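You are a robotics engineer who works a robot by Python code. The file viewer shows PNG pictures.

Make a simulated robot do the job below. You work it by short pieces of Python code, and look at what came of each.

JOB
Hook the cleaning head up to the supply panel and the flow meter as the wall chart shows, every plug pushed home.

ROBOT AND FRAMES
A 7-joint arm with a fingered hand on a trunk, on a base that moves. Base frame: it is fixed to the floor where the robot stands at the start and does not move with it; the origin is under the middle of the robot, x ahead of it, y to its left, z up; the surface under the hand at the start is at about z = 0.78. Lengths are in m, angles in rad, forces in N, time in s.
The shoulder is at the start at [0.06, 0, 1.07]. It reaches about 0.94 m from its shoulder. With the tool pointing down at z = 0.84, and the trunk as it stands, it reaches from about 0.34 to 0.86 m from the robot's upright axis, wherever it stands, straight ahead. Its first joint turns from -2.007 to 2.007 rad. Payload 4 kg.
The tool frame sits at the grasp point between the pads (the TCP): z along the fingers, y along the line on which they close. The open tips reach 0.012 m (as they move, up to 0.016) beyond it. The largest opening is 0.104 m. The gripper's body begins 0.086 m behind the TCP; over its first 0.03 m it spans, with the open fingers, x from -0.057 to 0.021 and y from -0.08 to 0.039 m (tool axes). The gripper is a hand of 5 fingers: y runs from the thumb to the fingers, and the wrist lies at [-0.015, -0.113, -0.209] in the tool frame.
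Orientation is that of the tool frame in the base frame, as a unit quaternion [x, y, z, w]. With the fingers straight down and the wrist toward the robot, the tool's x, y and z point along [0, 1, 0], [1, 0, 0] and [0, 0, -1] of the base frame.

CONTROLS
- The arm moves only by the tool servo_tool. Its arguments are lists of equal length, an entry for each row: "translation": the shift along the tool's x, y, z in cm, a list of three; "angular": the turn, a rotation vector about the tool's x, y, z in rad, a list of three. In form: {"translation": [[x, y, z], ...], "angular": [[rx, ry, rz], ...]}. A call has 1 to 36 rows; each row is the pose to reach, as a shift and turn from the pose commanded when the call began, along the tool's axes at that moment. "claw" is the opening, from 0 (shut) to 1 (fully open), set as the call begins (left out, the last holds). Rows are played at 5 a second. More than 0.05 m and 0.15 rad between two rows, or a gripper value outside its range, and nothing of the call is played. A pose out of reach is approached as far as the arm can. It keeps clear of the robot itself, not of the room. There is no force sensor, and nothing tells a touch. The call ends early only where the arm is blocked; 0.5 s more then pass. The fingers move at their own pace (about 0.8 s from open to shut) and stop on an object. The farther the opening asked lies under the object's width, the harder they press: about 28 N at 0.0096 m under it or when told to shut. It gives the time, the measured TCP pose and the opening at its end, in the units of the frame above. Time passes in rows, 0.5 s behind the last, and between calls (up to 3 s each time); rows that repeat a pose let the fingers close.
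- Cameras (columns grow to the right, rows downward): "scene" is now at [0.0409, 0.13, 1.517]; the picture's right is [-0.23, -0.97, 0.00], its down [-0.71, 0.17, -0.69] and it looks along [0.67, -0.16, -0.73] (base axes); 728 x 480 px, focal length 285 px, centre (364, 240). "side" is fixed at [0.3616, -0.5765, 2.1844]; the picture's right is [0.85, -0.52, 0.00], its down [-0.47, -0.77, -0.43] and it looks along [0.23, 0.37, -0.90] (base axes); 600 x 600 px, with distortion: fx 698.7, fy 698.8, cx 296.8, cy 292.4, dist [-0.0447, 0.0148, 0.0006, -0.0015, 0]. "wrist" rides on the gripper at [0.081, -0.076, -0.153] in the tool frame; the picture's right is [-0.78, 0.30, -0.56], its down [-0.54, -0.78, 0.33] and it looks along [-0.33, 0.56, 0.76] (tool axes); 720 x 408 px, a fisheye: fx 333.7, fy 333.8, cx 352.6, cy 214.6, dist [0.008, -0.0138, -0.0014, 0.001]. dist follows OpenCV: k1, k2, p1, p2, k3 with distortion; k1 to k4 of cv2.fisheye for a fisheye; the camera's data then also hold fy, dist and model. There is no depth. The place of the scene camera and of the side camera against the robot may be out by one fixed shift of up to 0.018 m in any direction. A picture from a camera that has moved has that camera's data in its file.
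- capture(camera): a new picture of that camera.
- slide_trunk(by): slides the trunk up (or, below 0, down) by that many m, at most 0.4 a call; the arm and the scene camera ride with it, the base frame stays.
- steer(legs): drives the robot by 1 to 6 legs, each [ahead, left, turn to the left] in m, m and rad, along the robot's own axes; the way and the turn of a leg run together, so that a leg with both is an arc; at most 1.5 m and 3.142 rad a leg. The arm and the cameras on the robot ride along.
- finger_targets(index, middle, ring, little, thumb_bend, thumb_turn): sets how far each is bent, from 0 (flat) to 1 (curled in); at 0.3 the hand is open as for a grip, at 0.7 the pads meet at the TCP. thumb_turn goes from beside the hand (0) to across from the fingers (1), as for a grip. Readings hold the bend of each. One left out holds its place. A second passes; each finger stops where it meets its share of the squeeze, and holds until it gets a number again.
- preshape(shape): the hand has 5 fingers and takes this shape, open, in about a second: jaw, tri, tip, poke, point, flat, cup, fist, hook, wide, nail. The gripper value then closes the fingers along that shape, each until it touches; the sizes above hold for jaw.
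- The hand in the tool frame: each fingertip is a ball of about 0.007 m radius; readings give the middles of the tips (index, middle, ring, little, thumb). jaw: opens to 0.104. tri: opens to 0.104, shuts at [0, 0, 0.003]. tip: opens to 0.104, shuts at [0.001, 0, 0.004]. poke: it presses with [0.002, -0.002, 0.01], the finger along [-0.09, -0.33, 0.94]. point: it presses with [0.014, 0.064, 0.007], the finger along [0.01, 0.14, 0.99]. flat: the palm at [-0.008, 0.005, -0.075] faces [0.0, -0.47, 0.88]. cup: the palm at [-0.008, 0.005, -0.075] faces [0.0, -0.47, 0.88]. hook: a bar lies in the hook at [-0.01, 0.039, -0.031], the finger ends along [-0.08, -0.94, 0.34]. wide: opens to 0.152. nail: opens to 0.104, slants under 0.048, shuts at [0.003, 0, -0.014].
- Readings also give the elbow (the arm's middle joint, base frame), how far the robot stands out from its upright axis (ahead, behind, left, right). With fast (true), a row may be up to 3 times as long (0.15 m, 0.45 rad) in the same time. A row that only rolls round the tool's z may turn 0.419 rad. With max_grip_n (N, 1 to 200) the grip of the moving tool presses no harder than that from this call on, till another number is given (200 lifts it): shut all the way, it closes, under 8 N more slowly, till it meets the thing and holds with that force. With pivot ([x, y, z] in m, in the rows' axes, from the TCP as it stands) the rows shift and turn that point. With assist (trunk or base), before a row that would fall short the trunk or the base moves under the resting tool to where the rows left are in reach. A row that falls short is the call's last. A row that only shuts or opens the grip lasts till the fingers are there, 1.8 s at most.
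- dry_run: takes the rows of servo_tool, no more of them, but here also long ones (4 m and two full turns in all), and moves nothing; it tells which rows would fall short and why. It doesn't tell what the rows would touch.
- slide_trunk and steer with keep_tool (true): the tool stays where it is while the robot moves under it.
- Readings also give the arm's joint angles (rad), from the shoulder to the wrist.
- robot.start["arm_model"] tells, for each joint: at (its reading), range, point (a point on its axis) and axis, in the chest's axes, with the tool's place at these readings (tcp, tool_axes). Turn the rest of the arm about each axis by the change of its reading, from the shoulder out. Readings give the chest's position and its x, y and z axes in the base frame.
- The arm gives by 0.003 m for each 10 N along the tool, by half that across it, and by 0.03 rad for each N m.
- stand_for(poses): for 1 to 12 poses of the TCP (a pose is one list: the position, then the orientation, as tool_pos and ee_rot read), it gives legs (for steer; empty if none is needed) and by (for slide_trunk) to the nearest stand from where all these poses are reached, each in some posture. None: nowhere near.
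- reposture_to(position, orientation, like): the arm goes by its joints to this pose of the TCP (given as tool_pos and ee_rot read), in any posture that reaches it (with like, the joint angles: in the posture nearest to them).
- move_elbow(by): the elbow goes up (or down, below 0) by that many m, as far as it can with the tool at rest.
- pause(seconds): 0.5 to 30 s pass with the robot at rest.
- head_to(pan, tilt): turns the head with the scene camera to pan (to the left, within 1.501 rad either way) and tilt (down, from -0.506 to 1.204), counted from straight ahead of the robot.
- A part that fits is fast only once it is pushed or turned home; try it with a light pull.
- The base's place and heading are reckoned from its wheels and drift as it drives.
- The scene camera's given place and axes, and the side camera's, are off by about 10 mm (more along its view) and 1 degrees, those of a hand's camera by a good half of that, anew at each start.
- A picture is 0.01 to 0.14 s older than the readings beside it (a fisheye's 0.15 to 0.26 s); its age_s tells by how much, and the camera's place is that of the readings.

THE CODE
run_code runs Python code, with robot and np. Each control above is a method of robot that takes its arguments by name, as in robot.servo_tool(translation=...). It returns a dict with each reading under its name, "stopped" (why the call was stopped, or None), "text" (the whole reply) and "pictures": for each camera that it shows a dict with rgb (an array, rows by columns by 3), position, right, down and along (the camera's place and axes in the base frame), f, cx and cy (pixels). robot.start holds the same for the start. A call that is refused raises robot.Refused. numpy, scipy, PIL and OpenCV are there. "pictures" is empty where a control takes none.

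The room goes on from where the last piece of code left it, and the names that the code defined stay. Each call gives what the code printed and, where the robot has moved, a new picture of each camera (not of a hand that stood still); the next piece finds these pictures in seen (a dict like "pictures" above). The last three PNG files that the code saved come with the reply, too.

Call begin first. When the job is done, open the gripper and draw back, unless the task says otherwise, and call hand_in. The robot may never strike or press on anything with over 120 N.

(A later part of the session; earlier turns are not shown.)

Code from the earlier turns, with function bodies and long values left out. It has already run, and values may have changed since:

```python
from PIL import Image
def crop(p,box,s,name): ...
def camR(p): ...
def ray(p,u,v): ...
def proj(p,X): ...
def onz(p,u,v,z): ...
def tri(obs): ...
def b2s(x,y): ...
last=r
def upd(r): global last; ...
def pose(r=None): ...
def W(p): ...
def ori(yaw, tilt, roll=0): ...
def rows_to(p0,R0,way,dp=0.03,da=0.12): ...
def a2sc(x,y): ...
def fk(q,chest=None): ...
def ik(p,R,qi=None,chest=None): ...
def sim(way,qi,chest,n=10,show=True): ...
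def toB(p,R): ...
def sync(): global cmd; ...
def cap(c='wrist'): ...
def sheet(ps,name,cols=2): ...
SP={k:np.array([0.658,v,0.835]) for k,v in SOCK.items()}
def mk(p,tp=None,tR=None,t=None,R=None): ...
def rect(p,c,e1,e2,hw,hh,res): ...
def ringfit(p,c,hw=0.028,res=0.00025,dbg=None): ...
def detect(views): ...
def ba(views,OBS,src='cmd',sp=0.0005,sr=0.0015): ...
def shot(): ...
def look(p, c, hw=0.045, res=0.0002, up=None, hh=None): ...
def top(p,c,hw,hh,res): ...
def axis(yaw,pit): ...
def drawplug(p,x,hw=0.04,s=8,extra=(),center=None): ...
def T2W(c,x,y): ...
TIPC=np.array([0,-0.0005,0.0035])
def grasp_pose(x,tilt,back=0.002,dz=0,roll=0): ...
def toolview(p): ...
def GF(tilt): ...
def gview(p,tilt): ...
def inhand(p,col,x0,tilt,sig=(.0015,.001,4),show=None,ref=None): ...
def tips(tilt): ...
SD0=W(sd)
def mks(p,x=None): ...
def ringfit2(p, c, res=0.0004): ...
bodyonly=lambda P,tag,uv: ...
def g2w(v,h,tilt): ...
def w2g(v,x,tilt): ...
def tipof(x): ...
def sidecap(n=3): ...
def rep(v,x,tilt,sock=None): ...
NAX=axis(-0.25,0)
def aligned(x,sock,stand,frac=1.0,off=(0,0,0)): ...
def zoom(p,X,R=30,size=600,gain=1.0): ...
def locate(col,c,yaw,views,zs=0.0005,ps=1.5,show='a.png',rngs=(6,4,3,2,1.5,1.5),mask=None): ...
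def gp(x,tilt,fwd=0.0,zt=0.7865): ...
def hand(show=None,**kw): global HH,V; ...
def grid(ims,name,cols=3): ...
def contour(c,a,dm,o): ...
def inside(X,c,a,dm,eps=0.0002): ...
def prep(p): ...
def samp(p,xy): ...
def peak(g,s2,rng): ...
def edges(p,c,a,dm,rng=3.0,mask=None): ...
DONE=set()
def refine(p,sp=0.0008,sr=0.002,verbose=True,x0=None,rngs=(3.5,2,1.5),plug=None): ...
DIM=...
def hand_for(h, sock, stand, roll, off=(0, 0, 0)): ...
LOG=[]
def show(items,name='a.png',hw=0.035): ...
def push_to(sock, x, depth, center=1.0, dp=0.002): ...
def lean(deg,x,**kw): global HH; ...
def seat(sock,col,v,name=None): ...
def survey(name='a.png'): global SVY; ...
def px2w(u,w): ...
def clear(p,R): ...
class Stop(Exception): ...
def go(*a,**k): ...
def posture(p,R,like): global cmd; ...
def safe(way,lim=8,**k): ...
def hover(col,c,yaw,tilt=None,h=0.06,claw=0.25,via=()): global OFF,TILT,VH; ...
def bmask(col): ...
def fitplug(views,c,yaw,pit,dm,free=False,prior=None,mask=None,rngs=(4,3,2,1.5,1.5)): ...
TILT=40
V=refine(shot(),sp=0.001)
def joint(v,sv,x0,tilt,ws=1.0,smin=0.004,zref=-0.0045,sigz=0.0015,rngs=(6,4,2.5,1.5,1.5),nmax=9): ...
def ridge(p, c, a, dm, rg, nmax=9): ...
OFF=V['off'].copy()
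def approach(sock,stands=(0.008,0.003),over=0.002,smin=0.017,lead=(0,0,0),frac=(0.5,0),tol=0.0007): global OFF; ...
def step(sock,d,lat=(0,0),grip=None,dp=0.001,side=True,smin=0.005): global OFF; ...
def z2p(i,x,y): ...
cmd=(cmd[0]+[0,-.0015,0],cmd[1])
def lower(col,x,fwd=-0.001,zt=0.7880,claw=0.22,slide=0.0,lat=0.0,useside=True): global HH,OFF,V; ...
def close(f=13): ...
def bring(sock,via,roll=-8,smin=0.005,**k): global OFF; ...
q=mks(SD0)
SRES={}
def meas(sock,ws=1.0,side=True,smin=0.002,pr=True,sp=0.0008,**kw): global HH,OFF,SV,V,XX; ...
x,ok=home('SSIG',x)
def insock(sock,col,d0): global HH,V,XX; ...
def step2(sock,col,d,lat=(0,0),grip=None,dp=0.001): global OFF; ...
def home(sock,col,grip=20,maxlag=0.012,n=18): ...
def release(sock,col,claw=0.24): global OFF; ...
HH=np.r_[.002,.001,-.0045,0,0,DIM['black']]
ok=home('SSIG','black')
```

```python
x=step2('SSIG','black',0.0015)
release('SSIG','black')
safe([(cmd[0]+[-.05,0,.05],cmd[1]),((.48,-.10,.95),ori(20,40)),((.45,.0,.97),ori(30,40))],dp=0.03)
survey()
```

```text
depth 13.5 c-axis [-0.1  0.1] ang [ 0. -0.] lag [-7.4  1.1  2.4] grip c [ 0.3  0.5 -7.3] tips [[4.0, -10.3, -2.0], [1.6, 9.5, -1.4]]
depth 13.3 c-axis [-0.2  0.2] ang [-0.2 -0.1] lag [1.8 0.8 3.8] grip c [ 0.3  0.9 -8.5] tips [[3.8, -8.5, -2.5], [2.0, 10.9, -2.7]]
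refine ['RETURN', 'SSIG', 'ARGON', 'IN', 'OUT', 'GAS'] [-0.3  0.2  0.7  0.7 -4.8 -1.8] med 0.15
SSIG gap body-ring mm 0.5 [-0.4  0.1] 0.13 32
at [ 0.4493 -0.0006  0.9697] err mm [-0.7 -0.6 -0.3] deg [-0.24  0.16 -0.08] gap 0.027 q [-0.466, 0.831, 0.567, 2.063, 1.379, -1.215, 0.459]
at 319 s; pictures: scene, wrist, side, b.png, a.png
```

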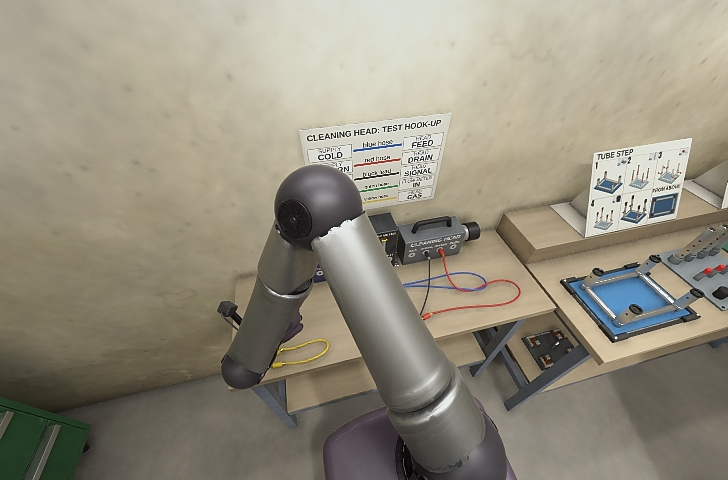

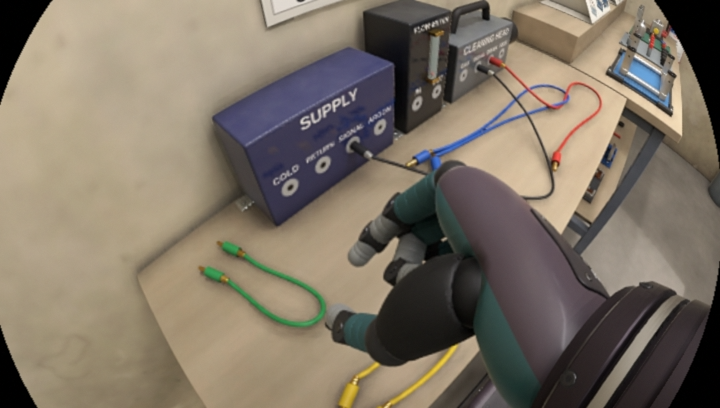

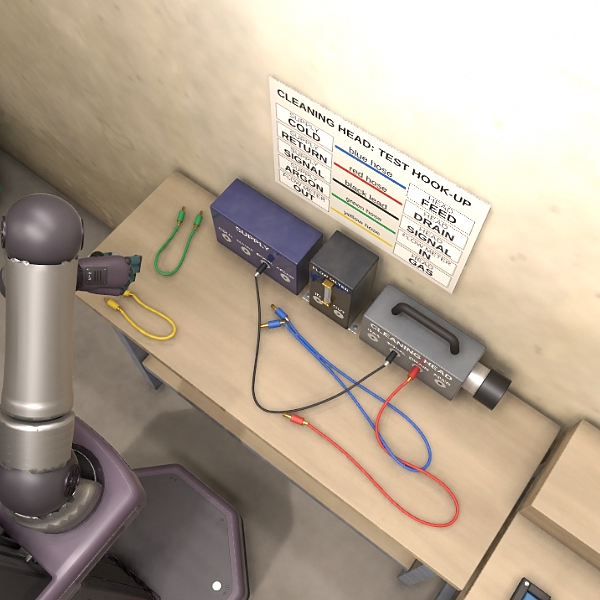

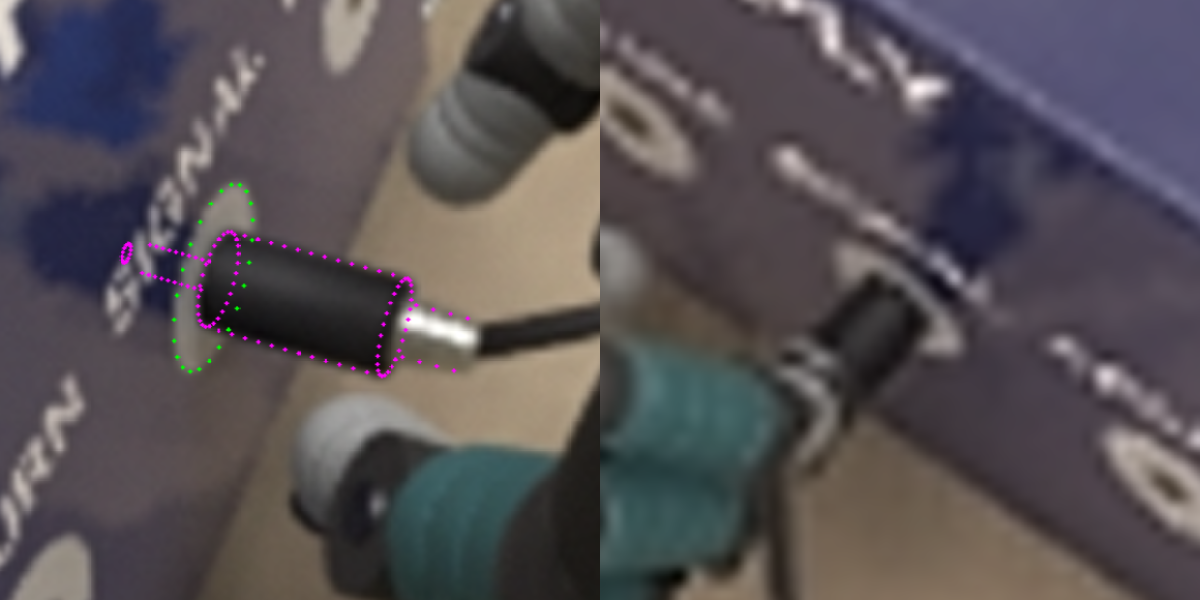

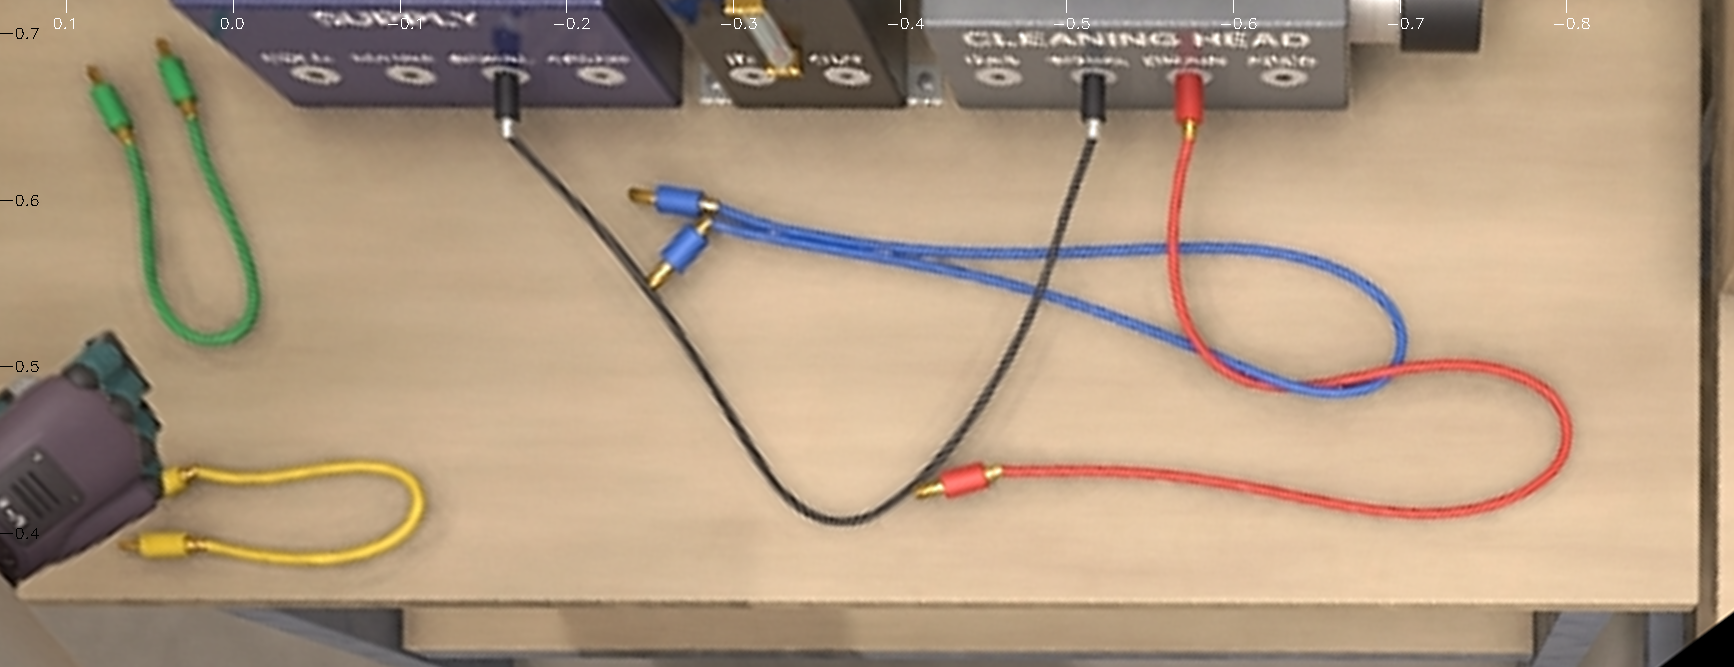

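```python
def home(sock,col,grip=20,maxlag=0.012,n=20):
    x=insock(sock,col,0.004);stuck=0;fin=0
    for i in range(n):
        d=(tipof(x)-SP[sock])[0];lag=-V['off'][0]
        if d>x[7]-0.0015:
            fin+=1
            if fin>=2 or lag>0.0085: print('HOME');return True
        if lag>maxlag: print('lag limit');break
        lat=-np.clip((x[:3]-SP[sock])[1:]*0.5,-.0007,.0007) if d<0.007 else np.zeros(2)
        if d>0.005: lat[1]+=np.clip((HH[2]+0.0045)*0.5,-.0006,0)
        x=step2(sock,col,0.0012 if (d<0.003 or fin) else 0.002,lat=lat,grip=grip if d>0.0045 else None)
        d2=(tipof(x)-SP[sock])[0]
        if d2<0.0028:
            stuck+=1
            if stuck>=2 and d2<0.0020 or stuck>=3: print('STUCK at mouth');break
    return False
safe([((.46,-.25,.95),ori(70,40)),((.44,-.42,.93),ori(100,40))],dp=0.035)
posture(cmd[0],cmd[1],[0.75,1.0,0,1.7,-1.85,-1.0,1.4])
x=hover('red',px2w(964,481),108,tilt=40)
```

```text
at [ 0.439  -0.4194  0.9306] err mm [-1.   0.6  0.6] deg [ 0.09 -0.19  0.13] gap 0.027 q [0.836, 0.937, 0.016, 1.758, -2.014, -1.037, 1.466]
path clearance 152.0
posture [ 0.81  0.94 -0.01  1.76 -2.   -1.05  1.46] [0.813, 0.941, -0.009, 1.754, -1.995, -1.052, 1.461] [ 0.0001  0.0005 -0.0003]
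clear [229.  89. 122.  99.  98. 172.  80.  71.] [169.  29.  62.  39.  38. 112.  20.  11.]
at [ 0.4396 -0.4648  0.8491] err mm [-0.7 -0.6 -0.1] deg [0.05 0.04 0.18] gap 0.027 q [0.826, 1.222, -0.047, 1.436, -2.121, -1.159, 1.442]
refine ['ARGON', 'IN', 'OUT', 'GAS', 'HSIG', 'DRAIN', 'FEED'] [ 0.3  1.6 -1.   0.8  0.2  2.5] med 0.12
plug [  0.4318  -0.4387   0.7891 103.5744   0.5175] res 0.22 119
at 326 s; pictures: scene, wrist, side, a.png
```

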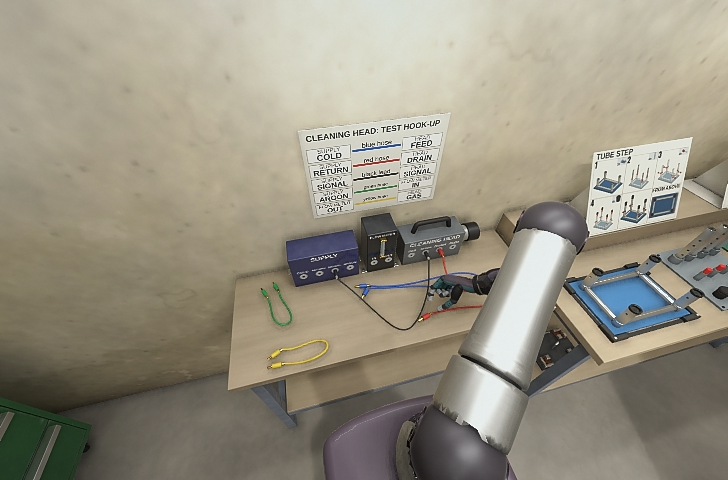

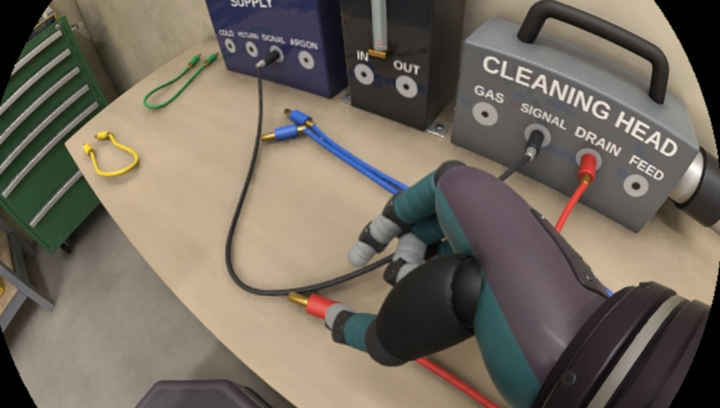

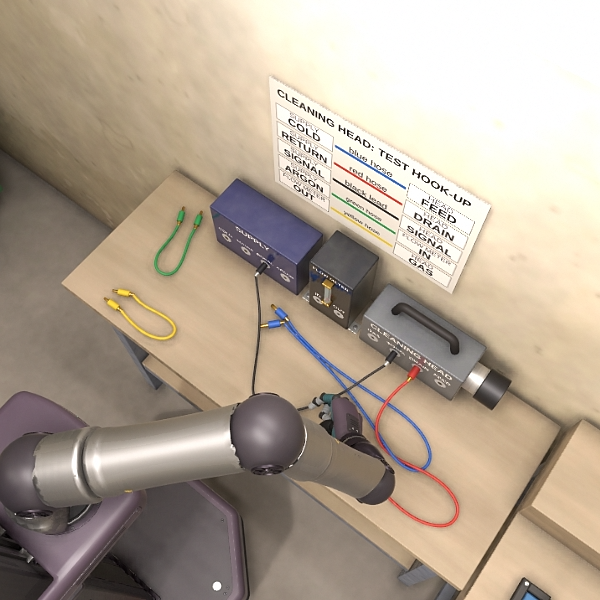

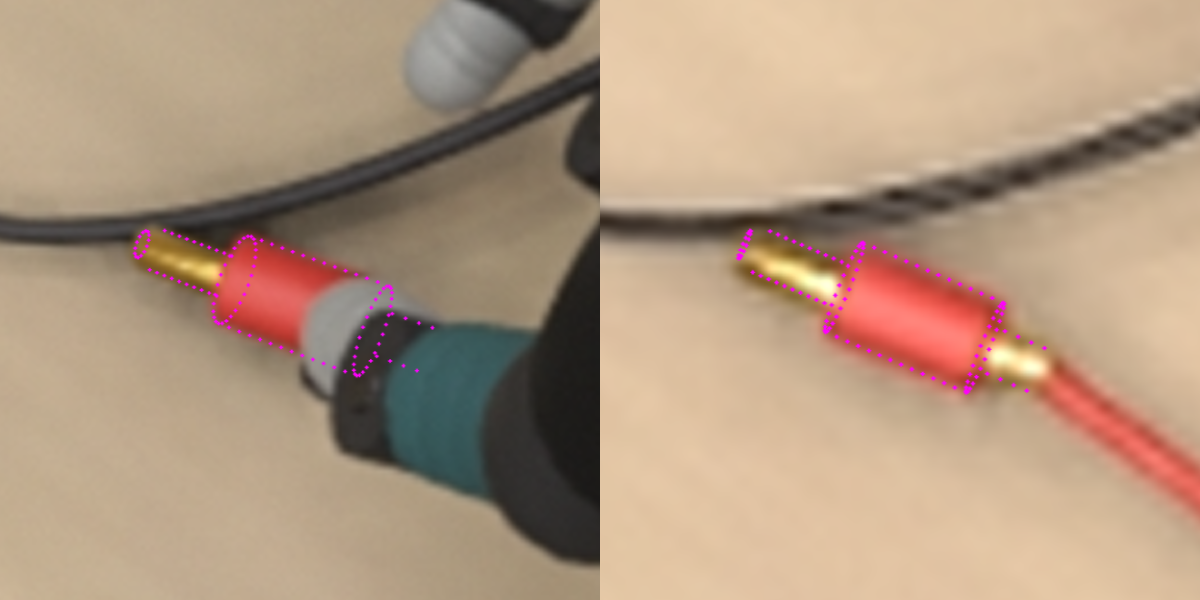

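```python
x=lower('red',x,fwd=-0.002,slide=-0.012,claw=0.23)
```

```text
refine ['SSIG', 'ARGON', 'IN', 'OUT', 'GAS', 'HSIG', 'DRAIN', 'FEED'] [ 0.6  1.8 -0.8  4.4 -0.   0.7] med 0.12
tips [[1.9, -19.3, -4.0], [2.6, 19.7, -2.8]] gap 0.0255 [0.61, 0.93, 0.95, 0.96, 0.61, 1.0]
plug [  0.4319  -0.4386   0.7885 104.296    0.7628] res 0.21 133
at [ 0.434  -0.4442  0.7929] err mm [1.2 0.1 1.4] deg [ 0.26 -0.28 -0.22] gap 0.0227 q [0.845, 1.333, -0.016, 1.456, -2.025, -1.052, 1.339]
refine ['SSIG', 'ARGON', 'IN', 'OUT', 'GAS', 'HSIG', 'DRAIN', 'FEED'] [ 1.3  0.3  0.8  3.1 -1.4 -1.9] med 0.12
tips [[1.9, -19.3, -4.0], [2.6, 20.3, -1.7]] gap 0.0247 [0.61, 0.93, 0.95, 0.96, 0.61, 1.0]
plug [  0.4324  -0.438    0.788  105.0394   0.7881] res 0.19 65
in grip frame [ 6.3  0.2 -4.3] [0.9 0.6] tcp [ 0.4341 -0.4441  0.7923]
at 331 s; pictures: scene, wrist, side, a.png
```

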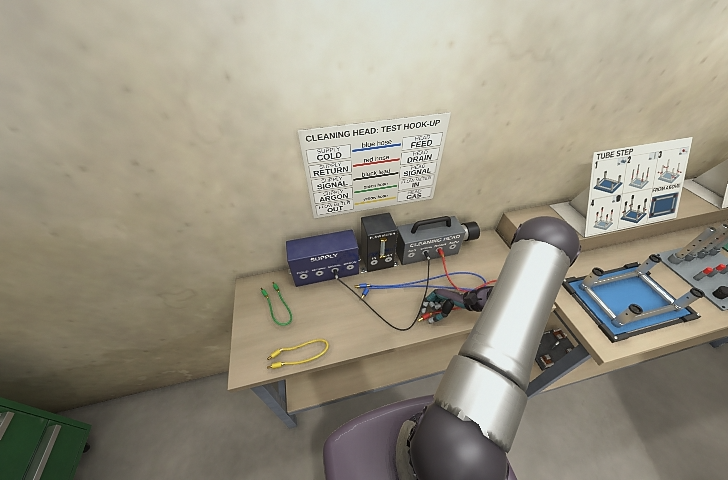

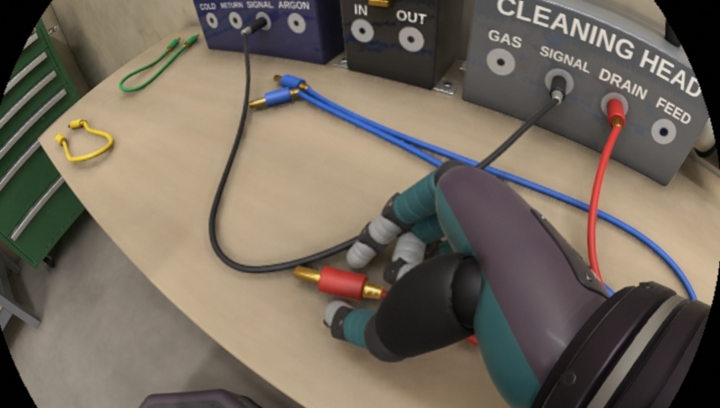

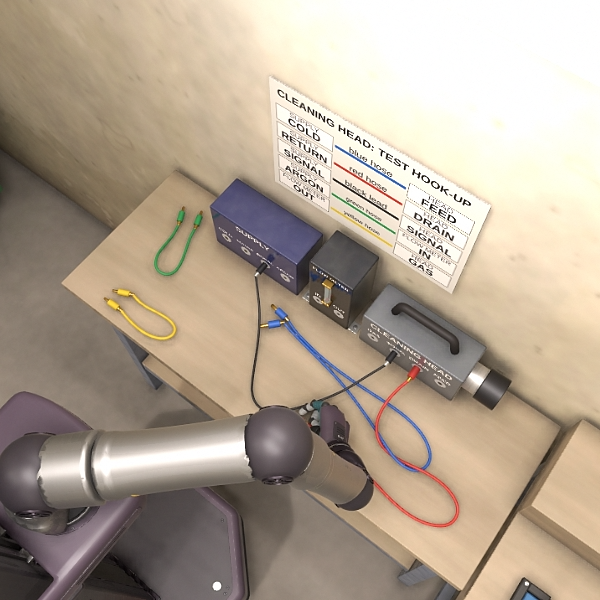

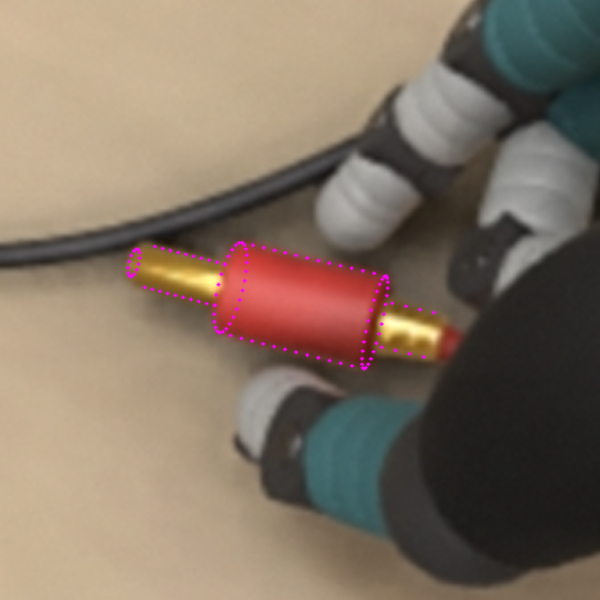

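```python
import inspect
Image.fromarray(seen['wrist']['rgb']).save('a.png') if 'wrist' in seen else None
print(seen.keys())
r=robot.capture(camera='side');Image.fromarray(r['pictures']['side']['rgb']).resize((1200,1200),Image.BICUBIC).save('b.png')
r=robot.capture(camera='wrist');Image.fromarray(r['pictures']['wrist']['rgb']).resize((1440,816),Image.BICUBIC).save('a.png')
```

```text
dict_keys(['scene', 'wrist', 'side'])
at 331 s; pictures: b.png, a.png
```

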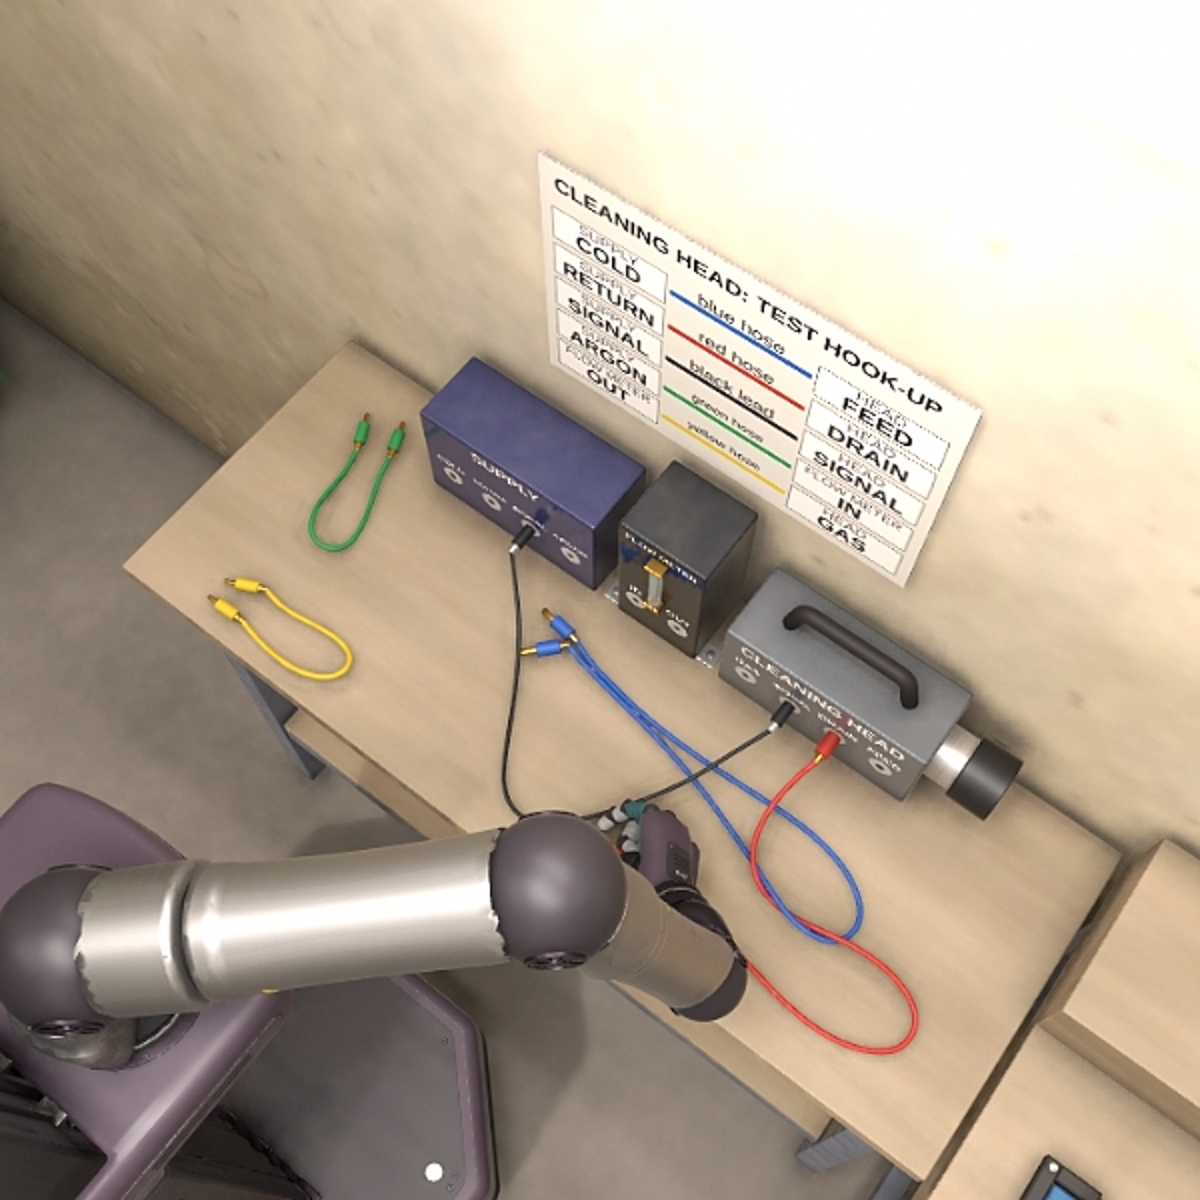

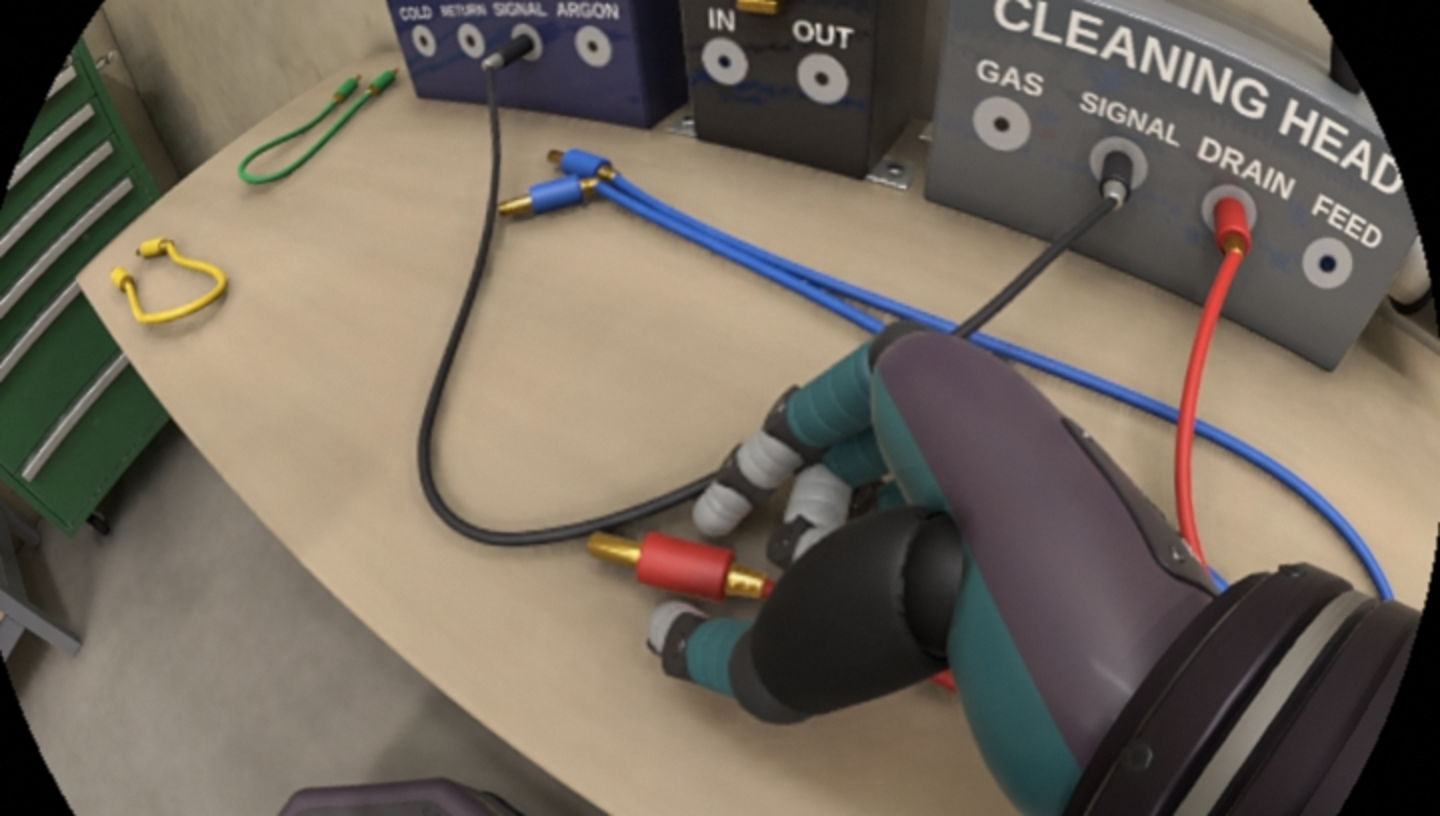

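```python
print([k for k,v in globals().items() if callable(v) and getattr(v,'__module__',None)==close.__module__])
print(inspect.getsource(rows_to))
via=[((.435,-.43,.85),ori(105,40)),((.45,-.25,.885),ori(90,40)),((.49,-.07,.885),ori(60,40)),((.54,-.10,.875),ori(20,40))]
p,R=hand_for(HH,'RETURN',0.03,-8)
way=[(np.array(a),b) for a,b in via]+[(p,R)]
T,A=rows_to(cmd[0],cmd[1],way,0.05,0.2)
print(len(T),robot.dry_run(translation=T,angular=A)['text'])
print(last['joint angles'])
```

```text
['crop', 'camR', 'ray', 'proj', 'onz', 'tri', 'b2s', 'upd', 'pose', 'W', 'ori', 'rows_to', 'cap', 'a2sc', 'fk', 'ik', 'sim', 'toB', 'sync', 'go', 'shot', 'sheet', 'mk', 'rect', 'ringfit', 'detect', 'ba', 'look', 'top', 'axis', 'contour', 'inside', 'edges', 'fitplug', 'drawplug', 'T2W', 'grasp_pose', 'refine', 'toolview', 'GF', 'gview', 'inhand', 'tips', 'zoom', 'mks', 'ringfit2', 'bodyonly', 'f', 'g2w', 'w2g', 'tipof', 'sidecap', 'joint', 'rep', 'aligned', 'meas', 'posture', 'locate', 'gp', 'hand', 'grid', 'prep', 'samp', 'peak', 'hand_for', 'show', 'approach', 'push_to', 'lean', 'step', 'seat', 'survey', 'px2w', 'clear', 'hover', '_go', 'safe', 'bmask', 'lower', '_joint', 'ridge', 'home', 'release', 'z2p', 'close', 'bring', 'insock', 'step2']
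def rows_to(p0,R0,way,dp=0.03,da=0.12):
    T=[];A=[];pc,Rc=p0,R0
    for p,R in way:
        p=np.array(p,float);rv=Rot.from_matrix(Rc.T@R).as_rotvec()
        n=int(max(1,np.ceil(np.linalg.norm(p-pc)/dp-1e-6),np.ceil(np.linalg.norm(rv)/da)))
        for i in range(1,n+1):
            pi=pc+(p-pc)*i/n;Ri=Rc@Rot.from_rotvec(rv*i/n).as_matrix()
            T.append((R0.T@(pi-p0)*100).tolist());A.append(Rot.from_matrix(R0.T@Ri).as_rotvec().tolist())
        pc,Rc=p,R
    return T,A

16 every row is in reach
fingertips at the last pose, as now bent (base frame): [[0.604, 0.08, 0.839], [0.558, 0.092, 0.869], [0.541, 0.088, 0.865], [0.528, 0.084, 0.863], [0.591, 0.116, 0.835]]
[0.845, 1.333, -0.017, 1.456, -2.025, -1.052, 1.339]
at 331 s; pictures: scene, wrist, side
```

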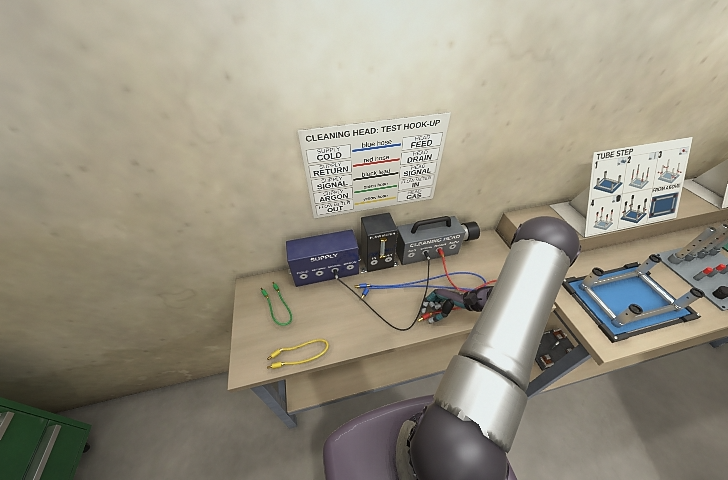

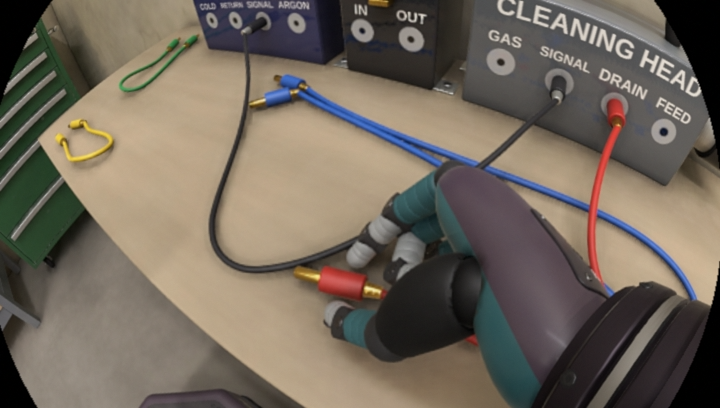

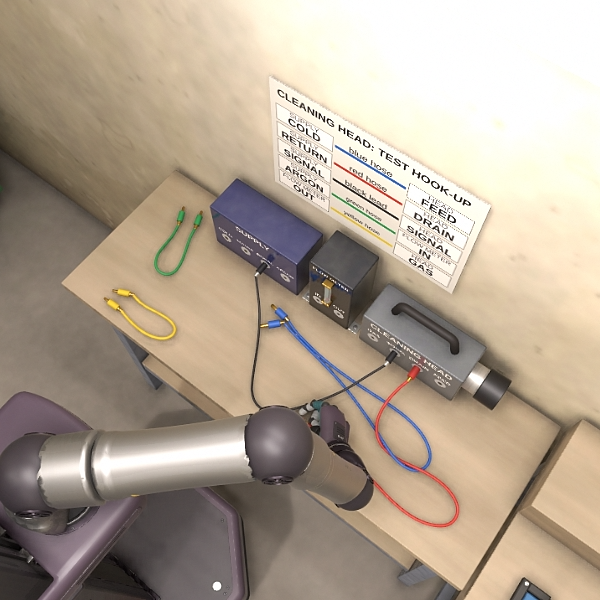

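```python
close(14)
safe(via[:3],dp=0.03,da=0.13,hold=1)
im=hand();print((HH[:3]*1000).round(1),HH[3:5].round(1),last['clock'])
Image.fromarray(im).save('c.png')
if last['finger_gap']>0.012 and np.linalg.norm(HH[:3])<0.015:
    x=bring('RETURN',via[3:],smin=0.005)
```

```text
tips [[3.3, -10.7, -1.6], [1.5, 14.1, -1.8]] gap 0.01 [0.66, 1.0, 1.0, 1.0, 0.66, 1.0]
at [ 0.4918 -0.0717  0.8852] err mm [ 1.8 -1.7  0.2] deg [-0.15  0.39  0.08] gap 0.0099 q [0.035, 1.075, 0.478, 2.175, 0.305, -1.033, 0.459]
c(grip) [ 5.2  2.  -1.9] yaw,pit(grip) [2.3 9.2] | W yaw,pit [62.5  9.1]
tips [[2.8, -11.9, -2.4], [2.9, 14.6, -1.4]] gap 0.0099 [0.65, 1.0, 1.0, 1.0, 0.65, 1.0]
[ 5.2  2.  -1.9] [2.3 9.2] 339.9
at 341 s; pictures: scene, wrist, side, c.png
```

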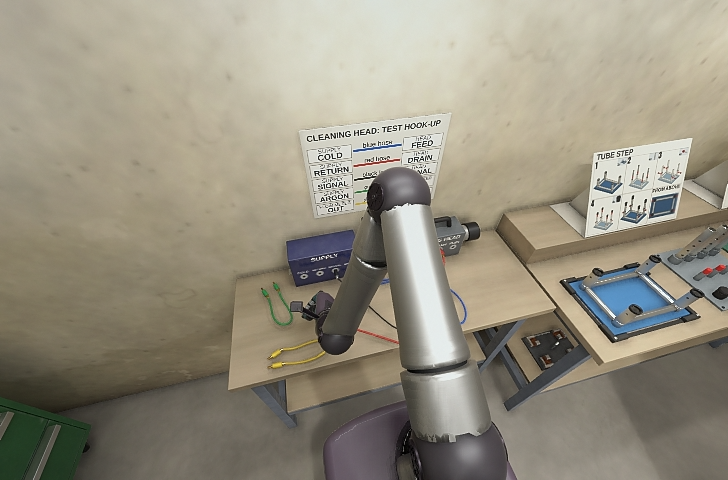

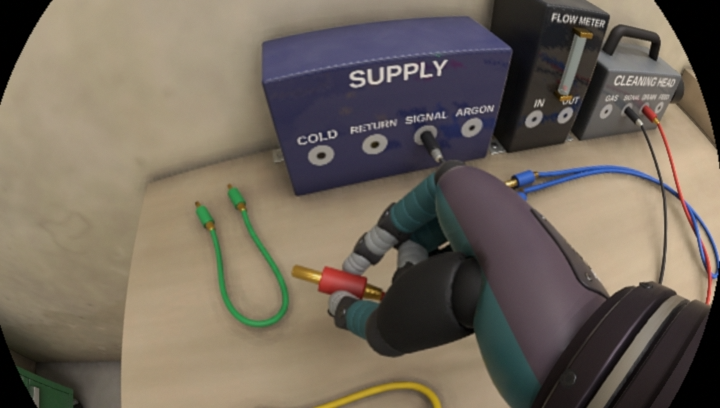

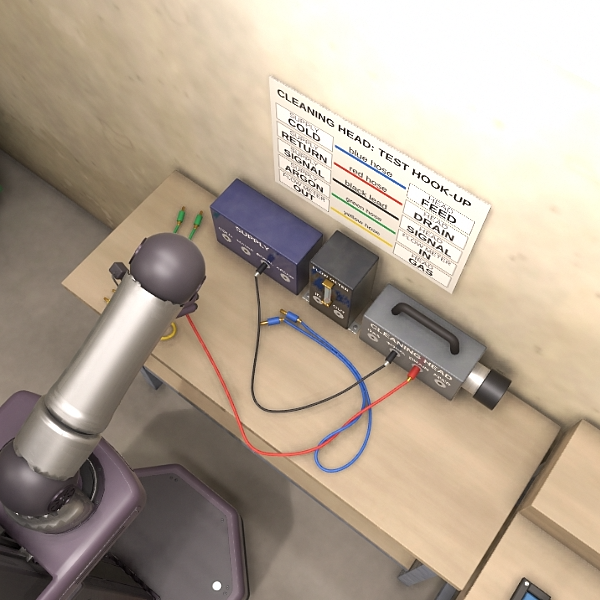

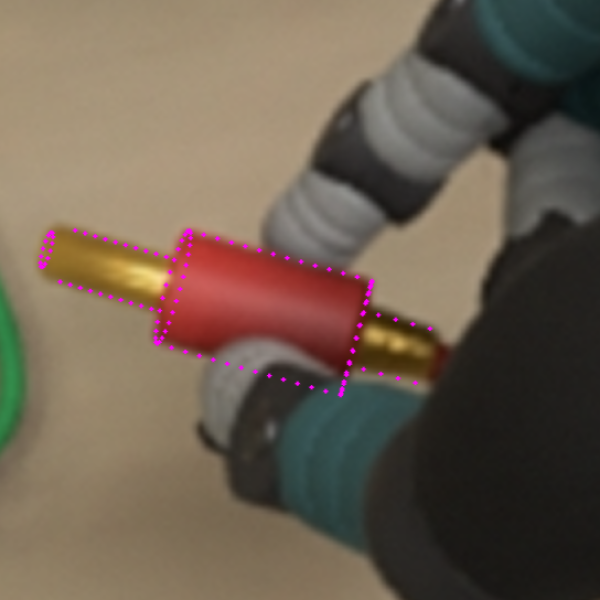

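```python
x=bring('RETURN',via[3:],smin=0.005)
```

```text
at [ 0.5916 -0.1281  0.8389] err mm [0.7 0.  0.5] deg [-0.08  0.18  0.02] gap 0.0 q [-0.197, 1.368, 0.595, 1.395, 1.47, -1.463, 0.175]
tips [[4.4, -3.2, -1.9], [0.3, 6.0, -1.7]] gap 0.0 [0.7, 1.0, 1.0, 1.0, 0.71, 1.0]
refine ['COLD', 'RETURN', 'SSIG', 'ARGON', 'IN', 'OUT'] [ 0.5  0.2  0.8 -1.2  0.  -0.8] med 0.14
wrist:c(grip) [ 2.6 -0.7 -4.5] yaw,pit(grip) [-20.2  -0. ] | W yaw,pit [-24.   -5.4] tip-sock [-35.5 -14.7  -3.8]
both: c(grip) [ 2.1 -0.6 -4.9] yaw,pit(grip) [-7.3 30.6] | W yaw,pit [-6.  22.6] tip-sock [-35.7  -5.3  10.4]
refine [] [ 0.5  0.2  0.8 -1.2  0.  -0.8] med 0
wrist:c(grip) [ 0.2  0.3 -4.5] yaw,pit(grip) [-18.1   3.3] | W yaw,pit [-17.5 -23.9] tip-sock [-20.6  -7.2 -10.9]
both: c(grip) [ 2.3 -1.2 -6.6] yaw,pit(grip) [-15.4  12.1] | W yaw,pit [-12.1 -16.3] tip-sock [-17.7  -6.8  -9.7]
349.0
at 349 s; pictures: scene, wrist, side, a.png
```

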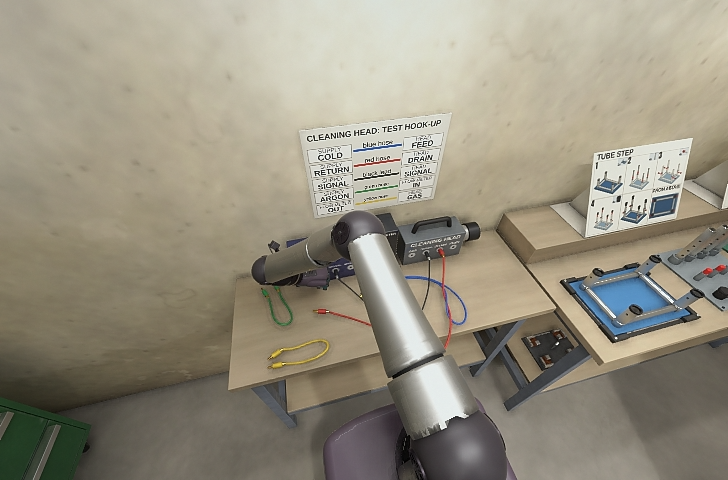

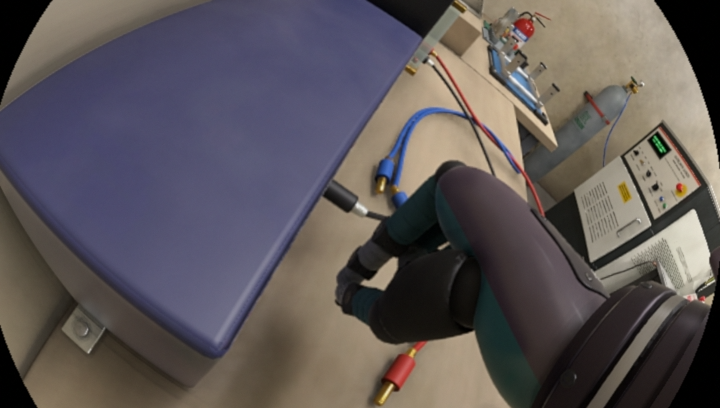

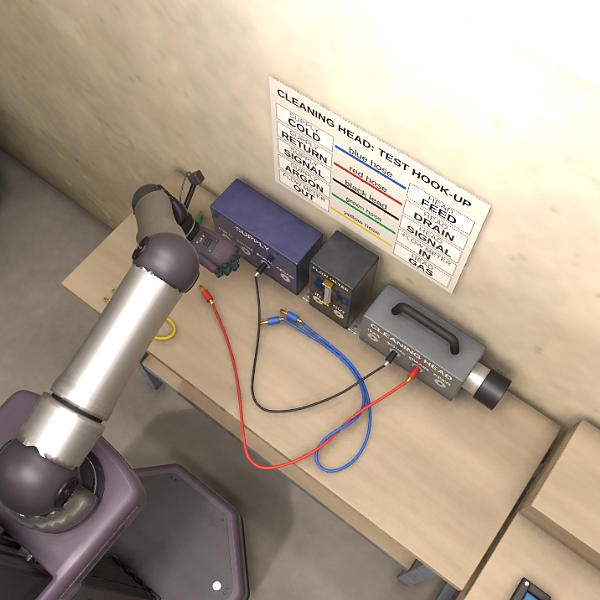

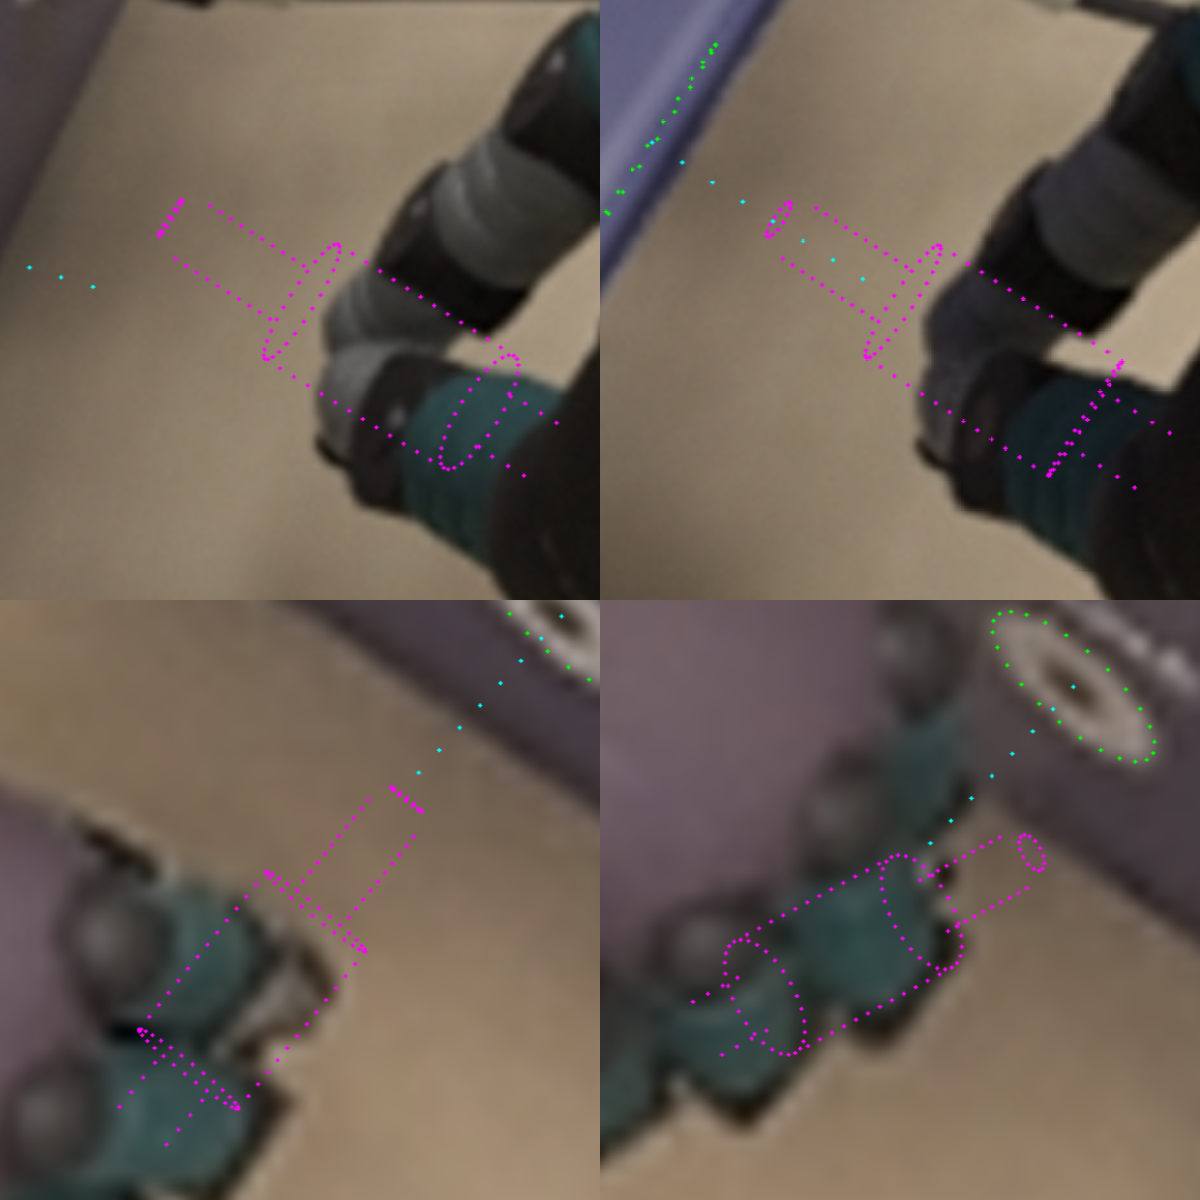

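```python
print(cmd[0],clear(*cmd))
safe([(cmd[0]+[-.05,0,.02],None),((.50,-.14,.90),ori(0,40,0))],lim=-3,dp=0.02,hold=1)
pv=refine(shot())
sv=sidecap()
Image.fromarray(np.hstack([zoom(sv,pose()[0]+[-.03,0,0.01],40)])).save('b.png')
print(TIPC)
print(last['fingertips'])
Image.fromarray(robot.capture(camera='wrist')['pictures']['wrist']['rgb']).resize((1440,816),Image.BICUBIC).save('a.png')
```

```text
[ 0.6108 -0.1256  0.8399] [ 57.  39.  41.  36.  38. 104.  36.  39.]
at [ 0.5009 -0.1406  0.9   ] err mm [ 0.9 -0.6  0. ] deg [-0.09  0.16  0.22] gap 0.0 q [-0.113, 1.134, 0.661, 1.923, 1.363, -1.443, 0.611]
refine ['COLD', 'RETURN', 'SSIG', 'ARGON', 'IN', 'OUT'] [ 0.4  0.3 -0.4 -1.   0.6  1.7] med 0.13
[ 0.     -0.0005  0.0035]
[[0.0022, 0.0032, 0.0043], [-0.0091, -0.0017, -0.0595], [-0.0246, -0.0039, -0.0647], [-0.0373, -0.0047, -0.0705], [-0.0009, -0.006, 0.0015]]
at 352 s; pictures: scene, wrist, side, b.png, a.png
```

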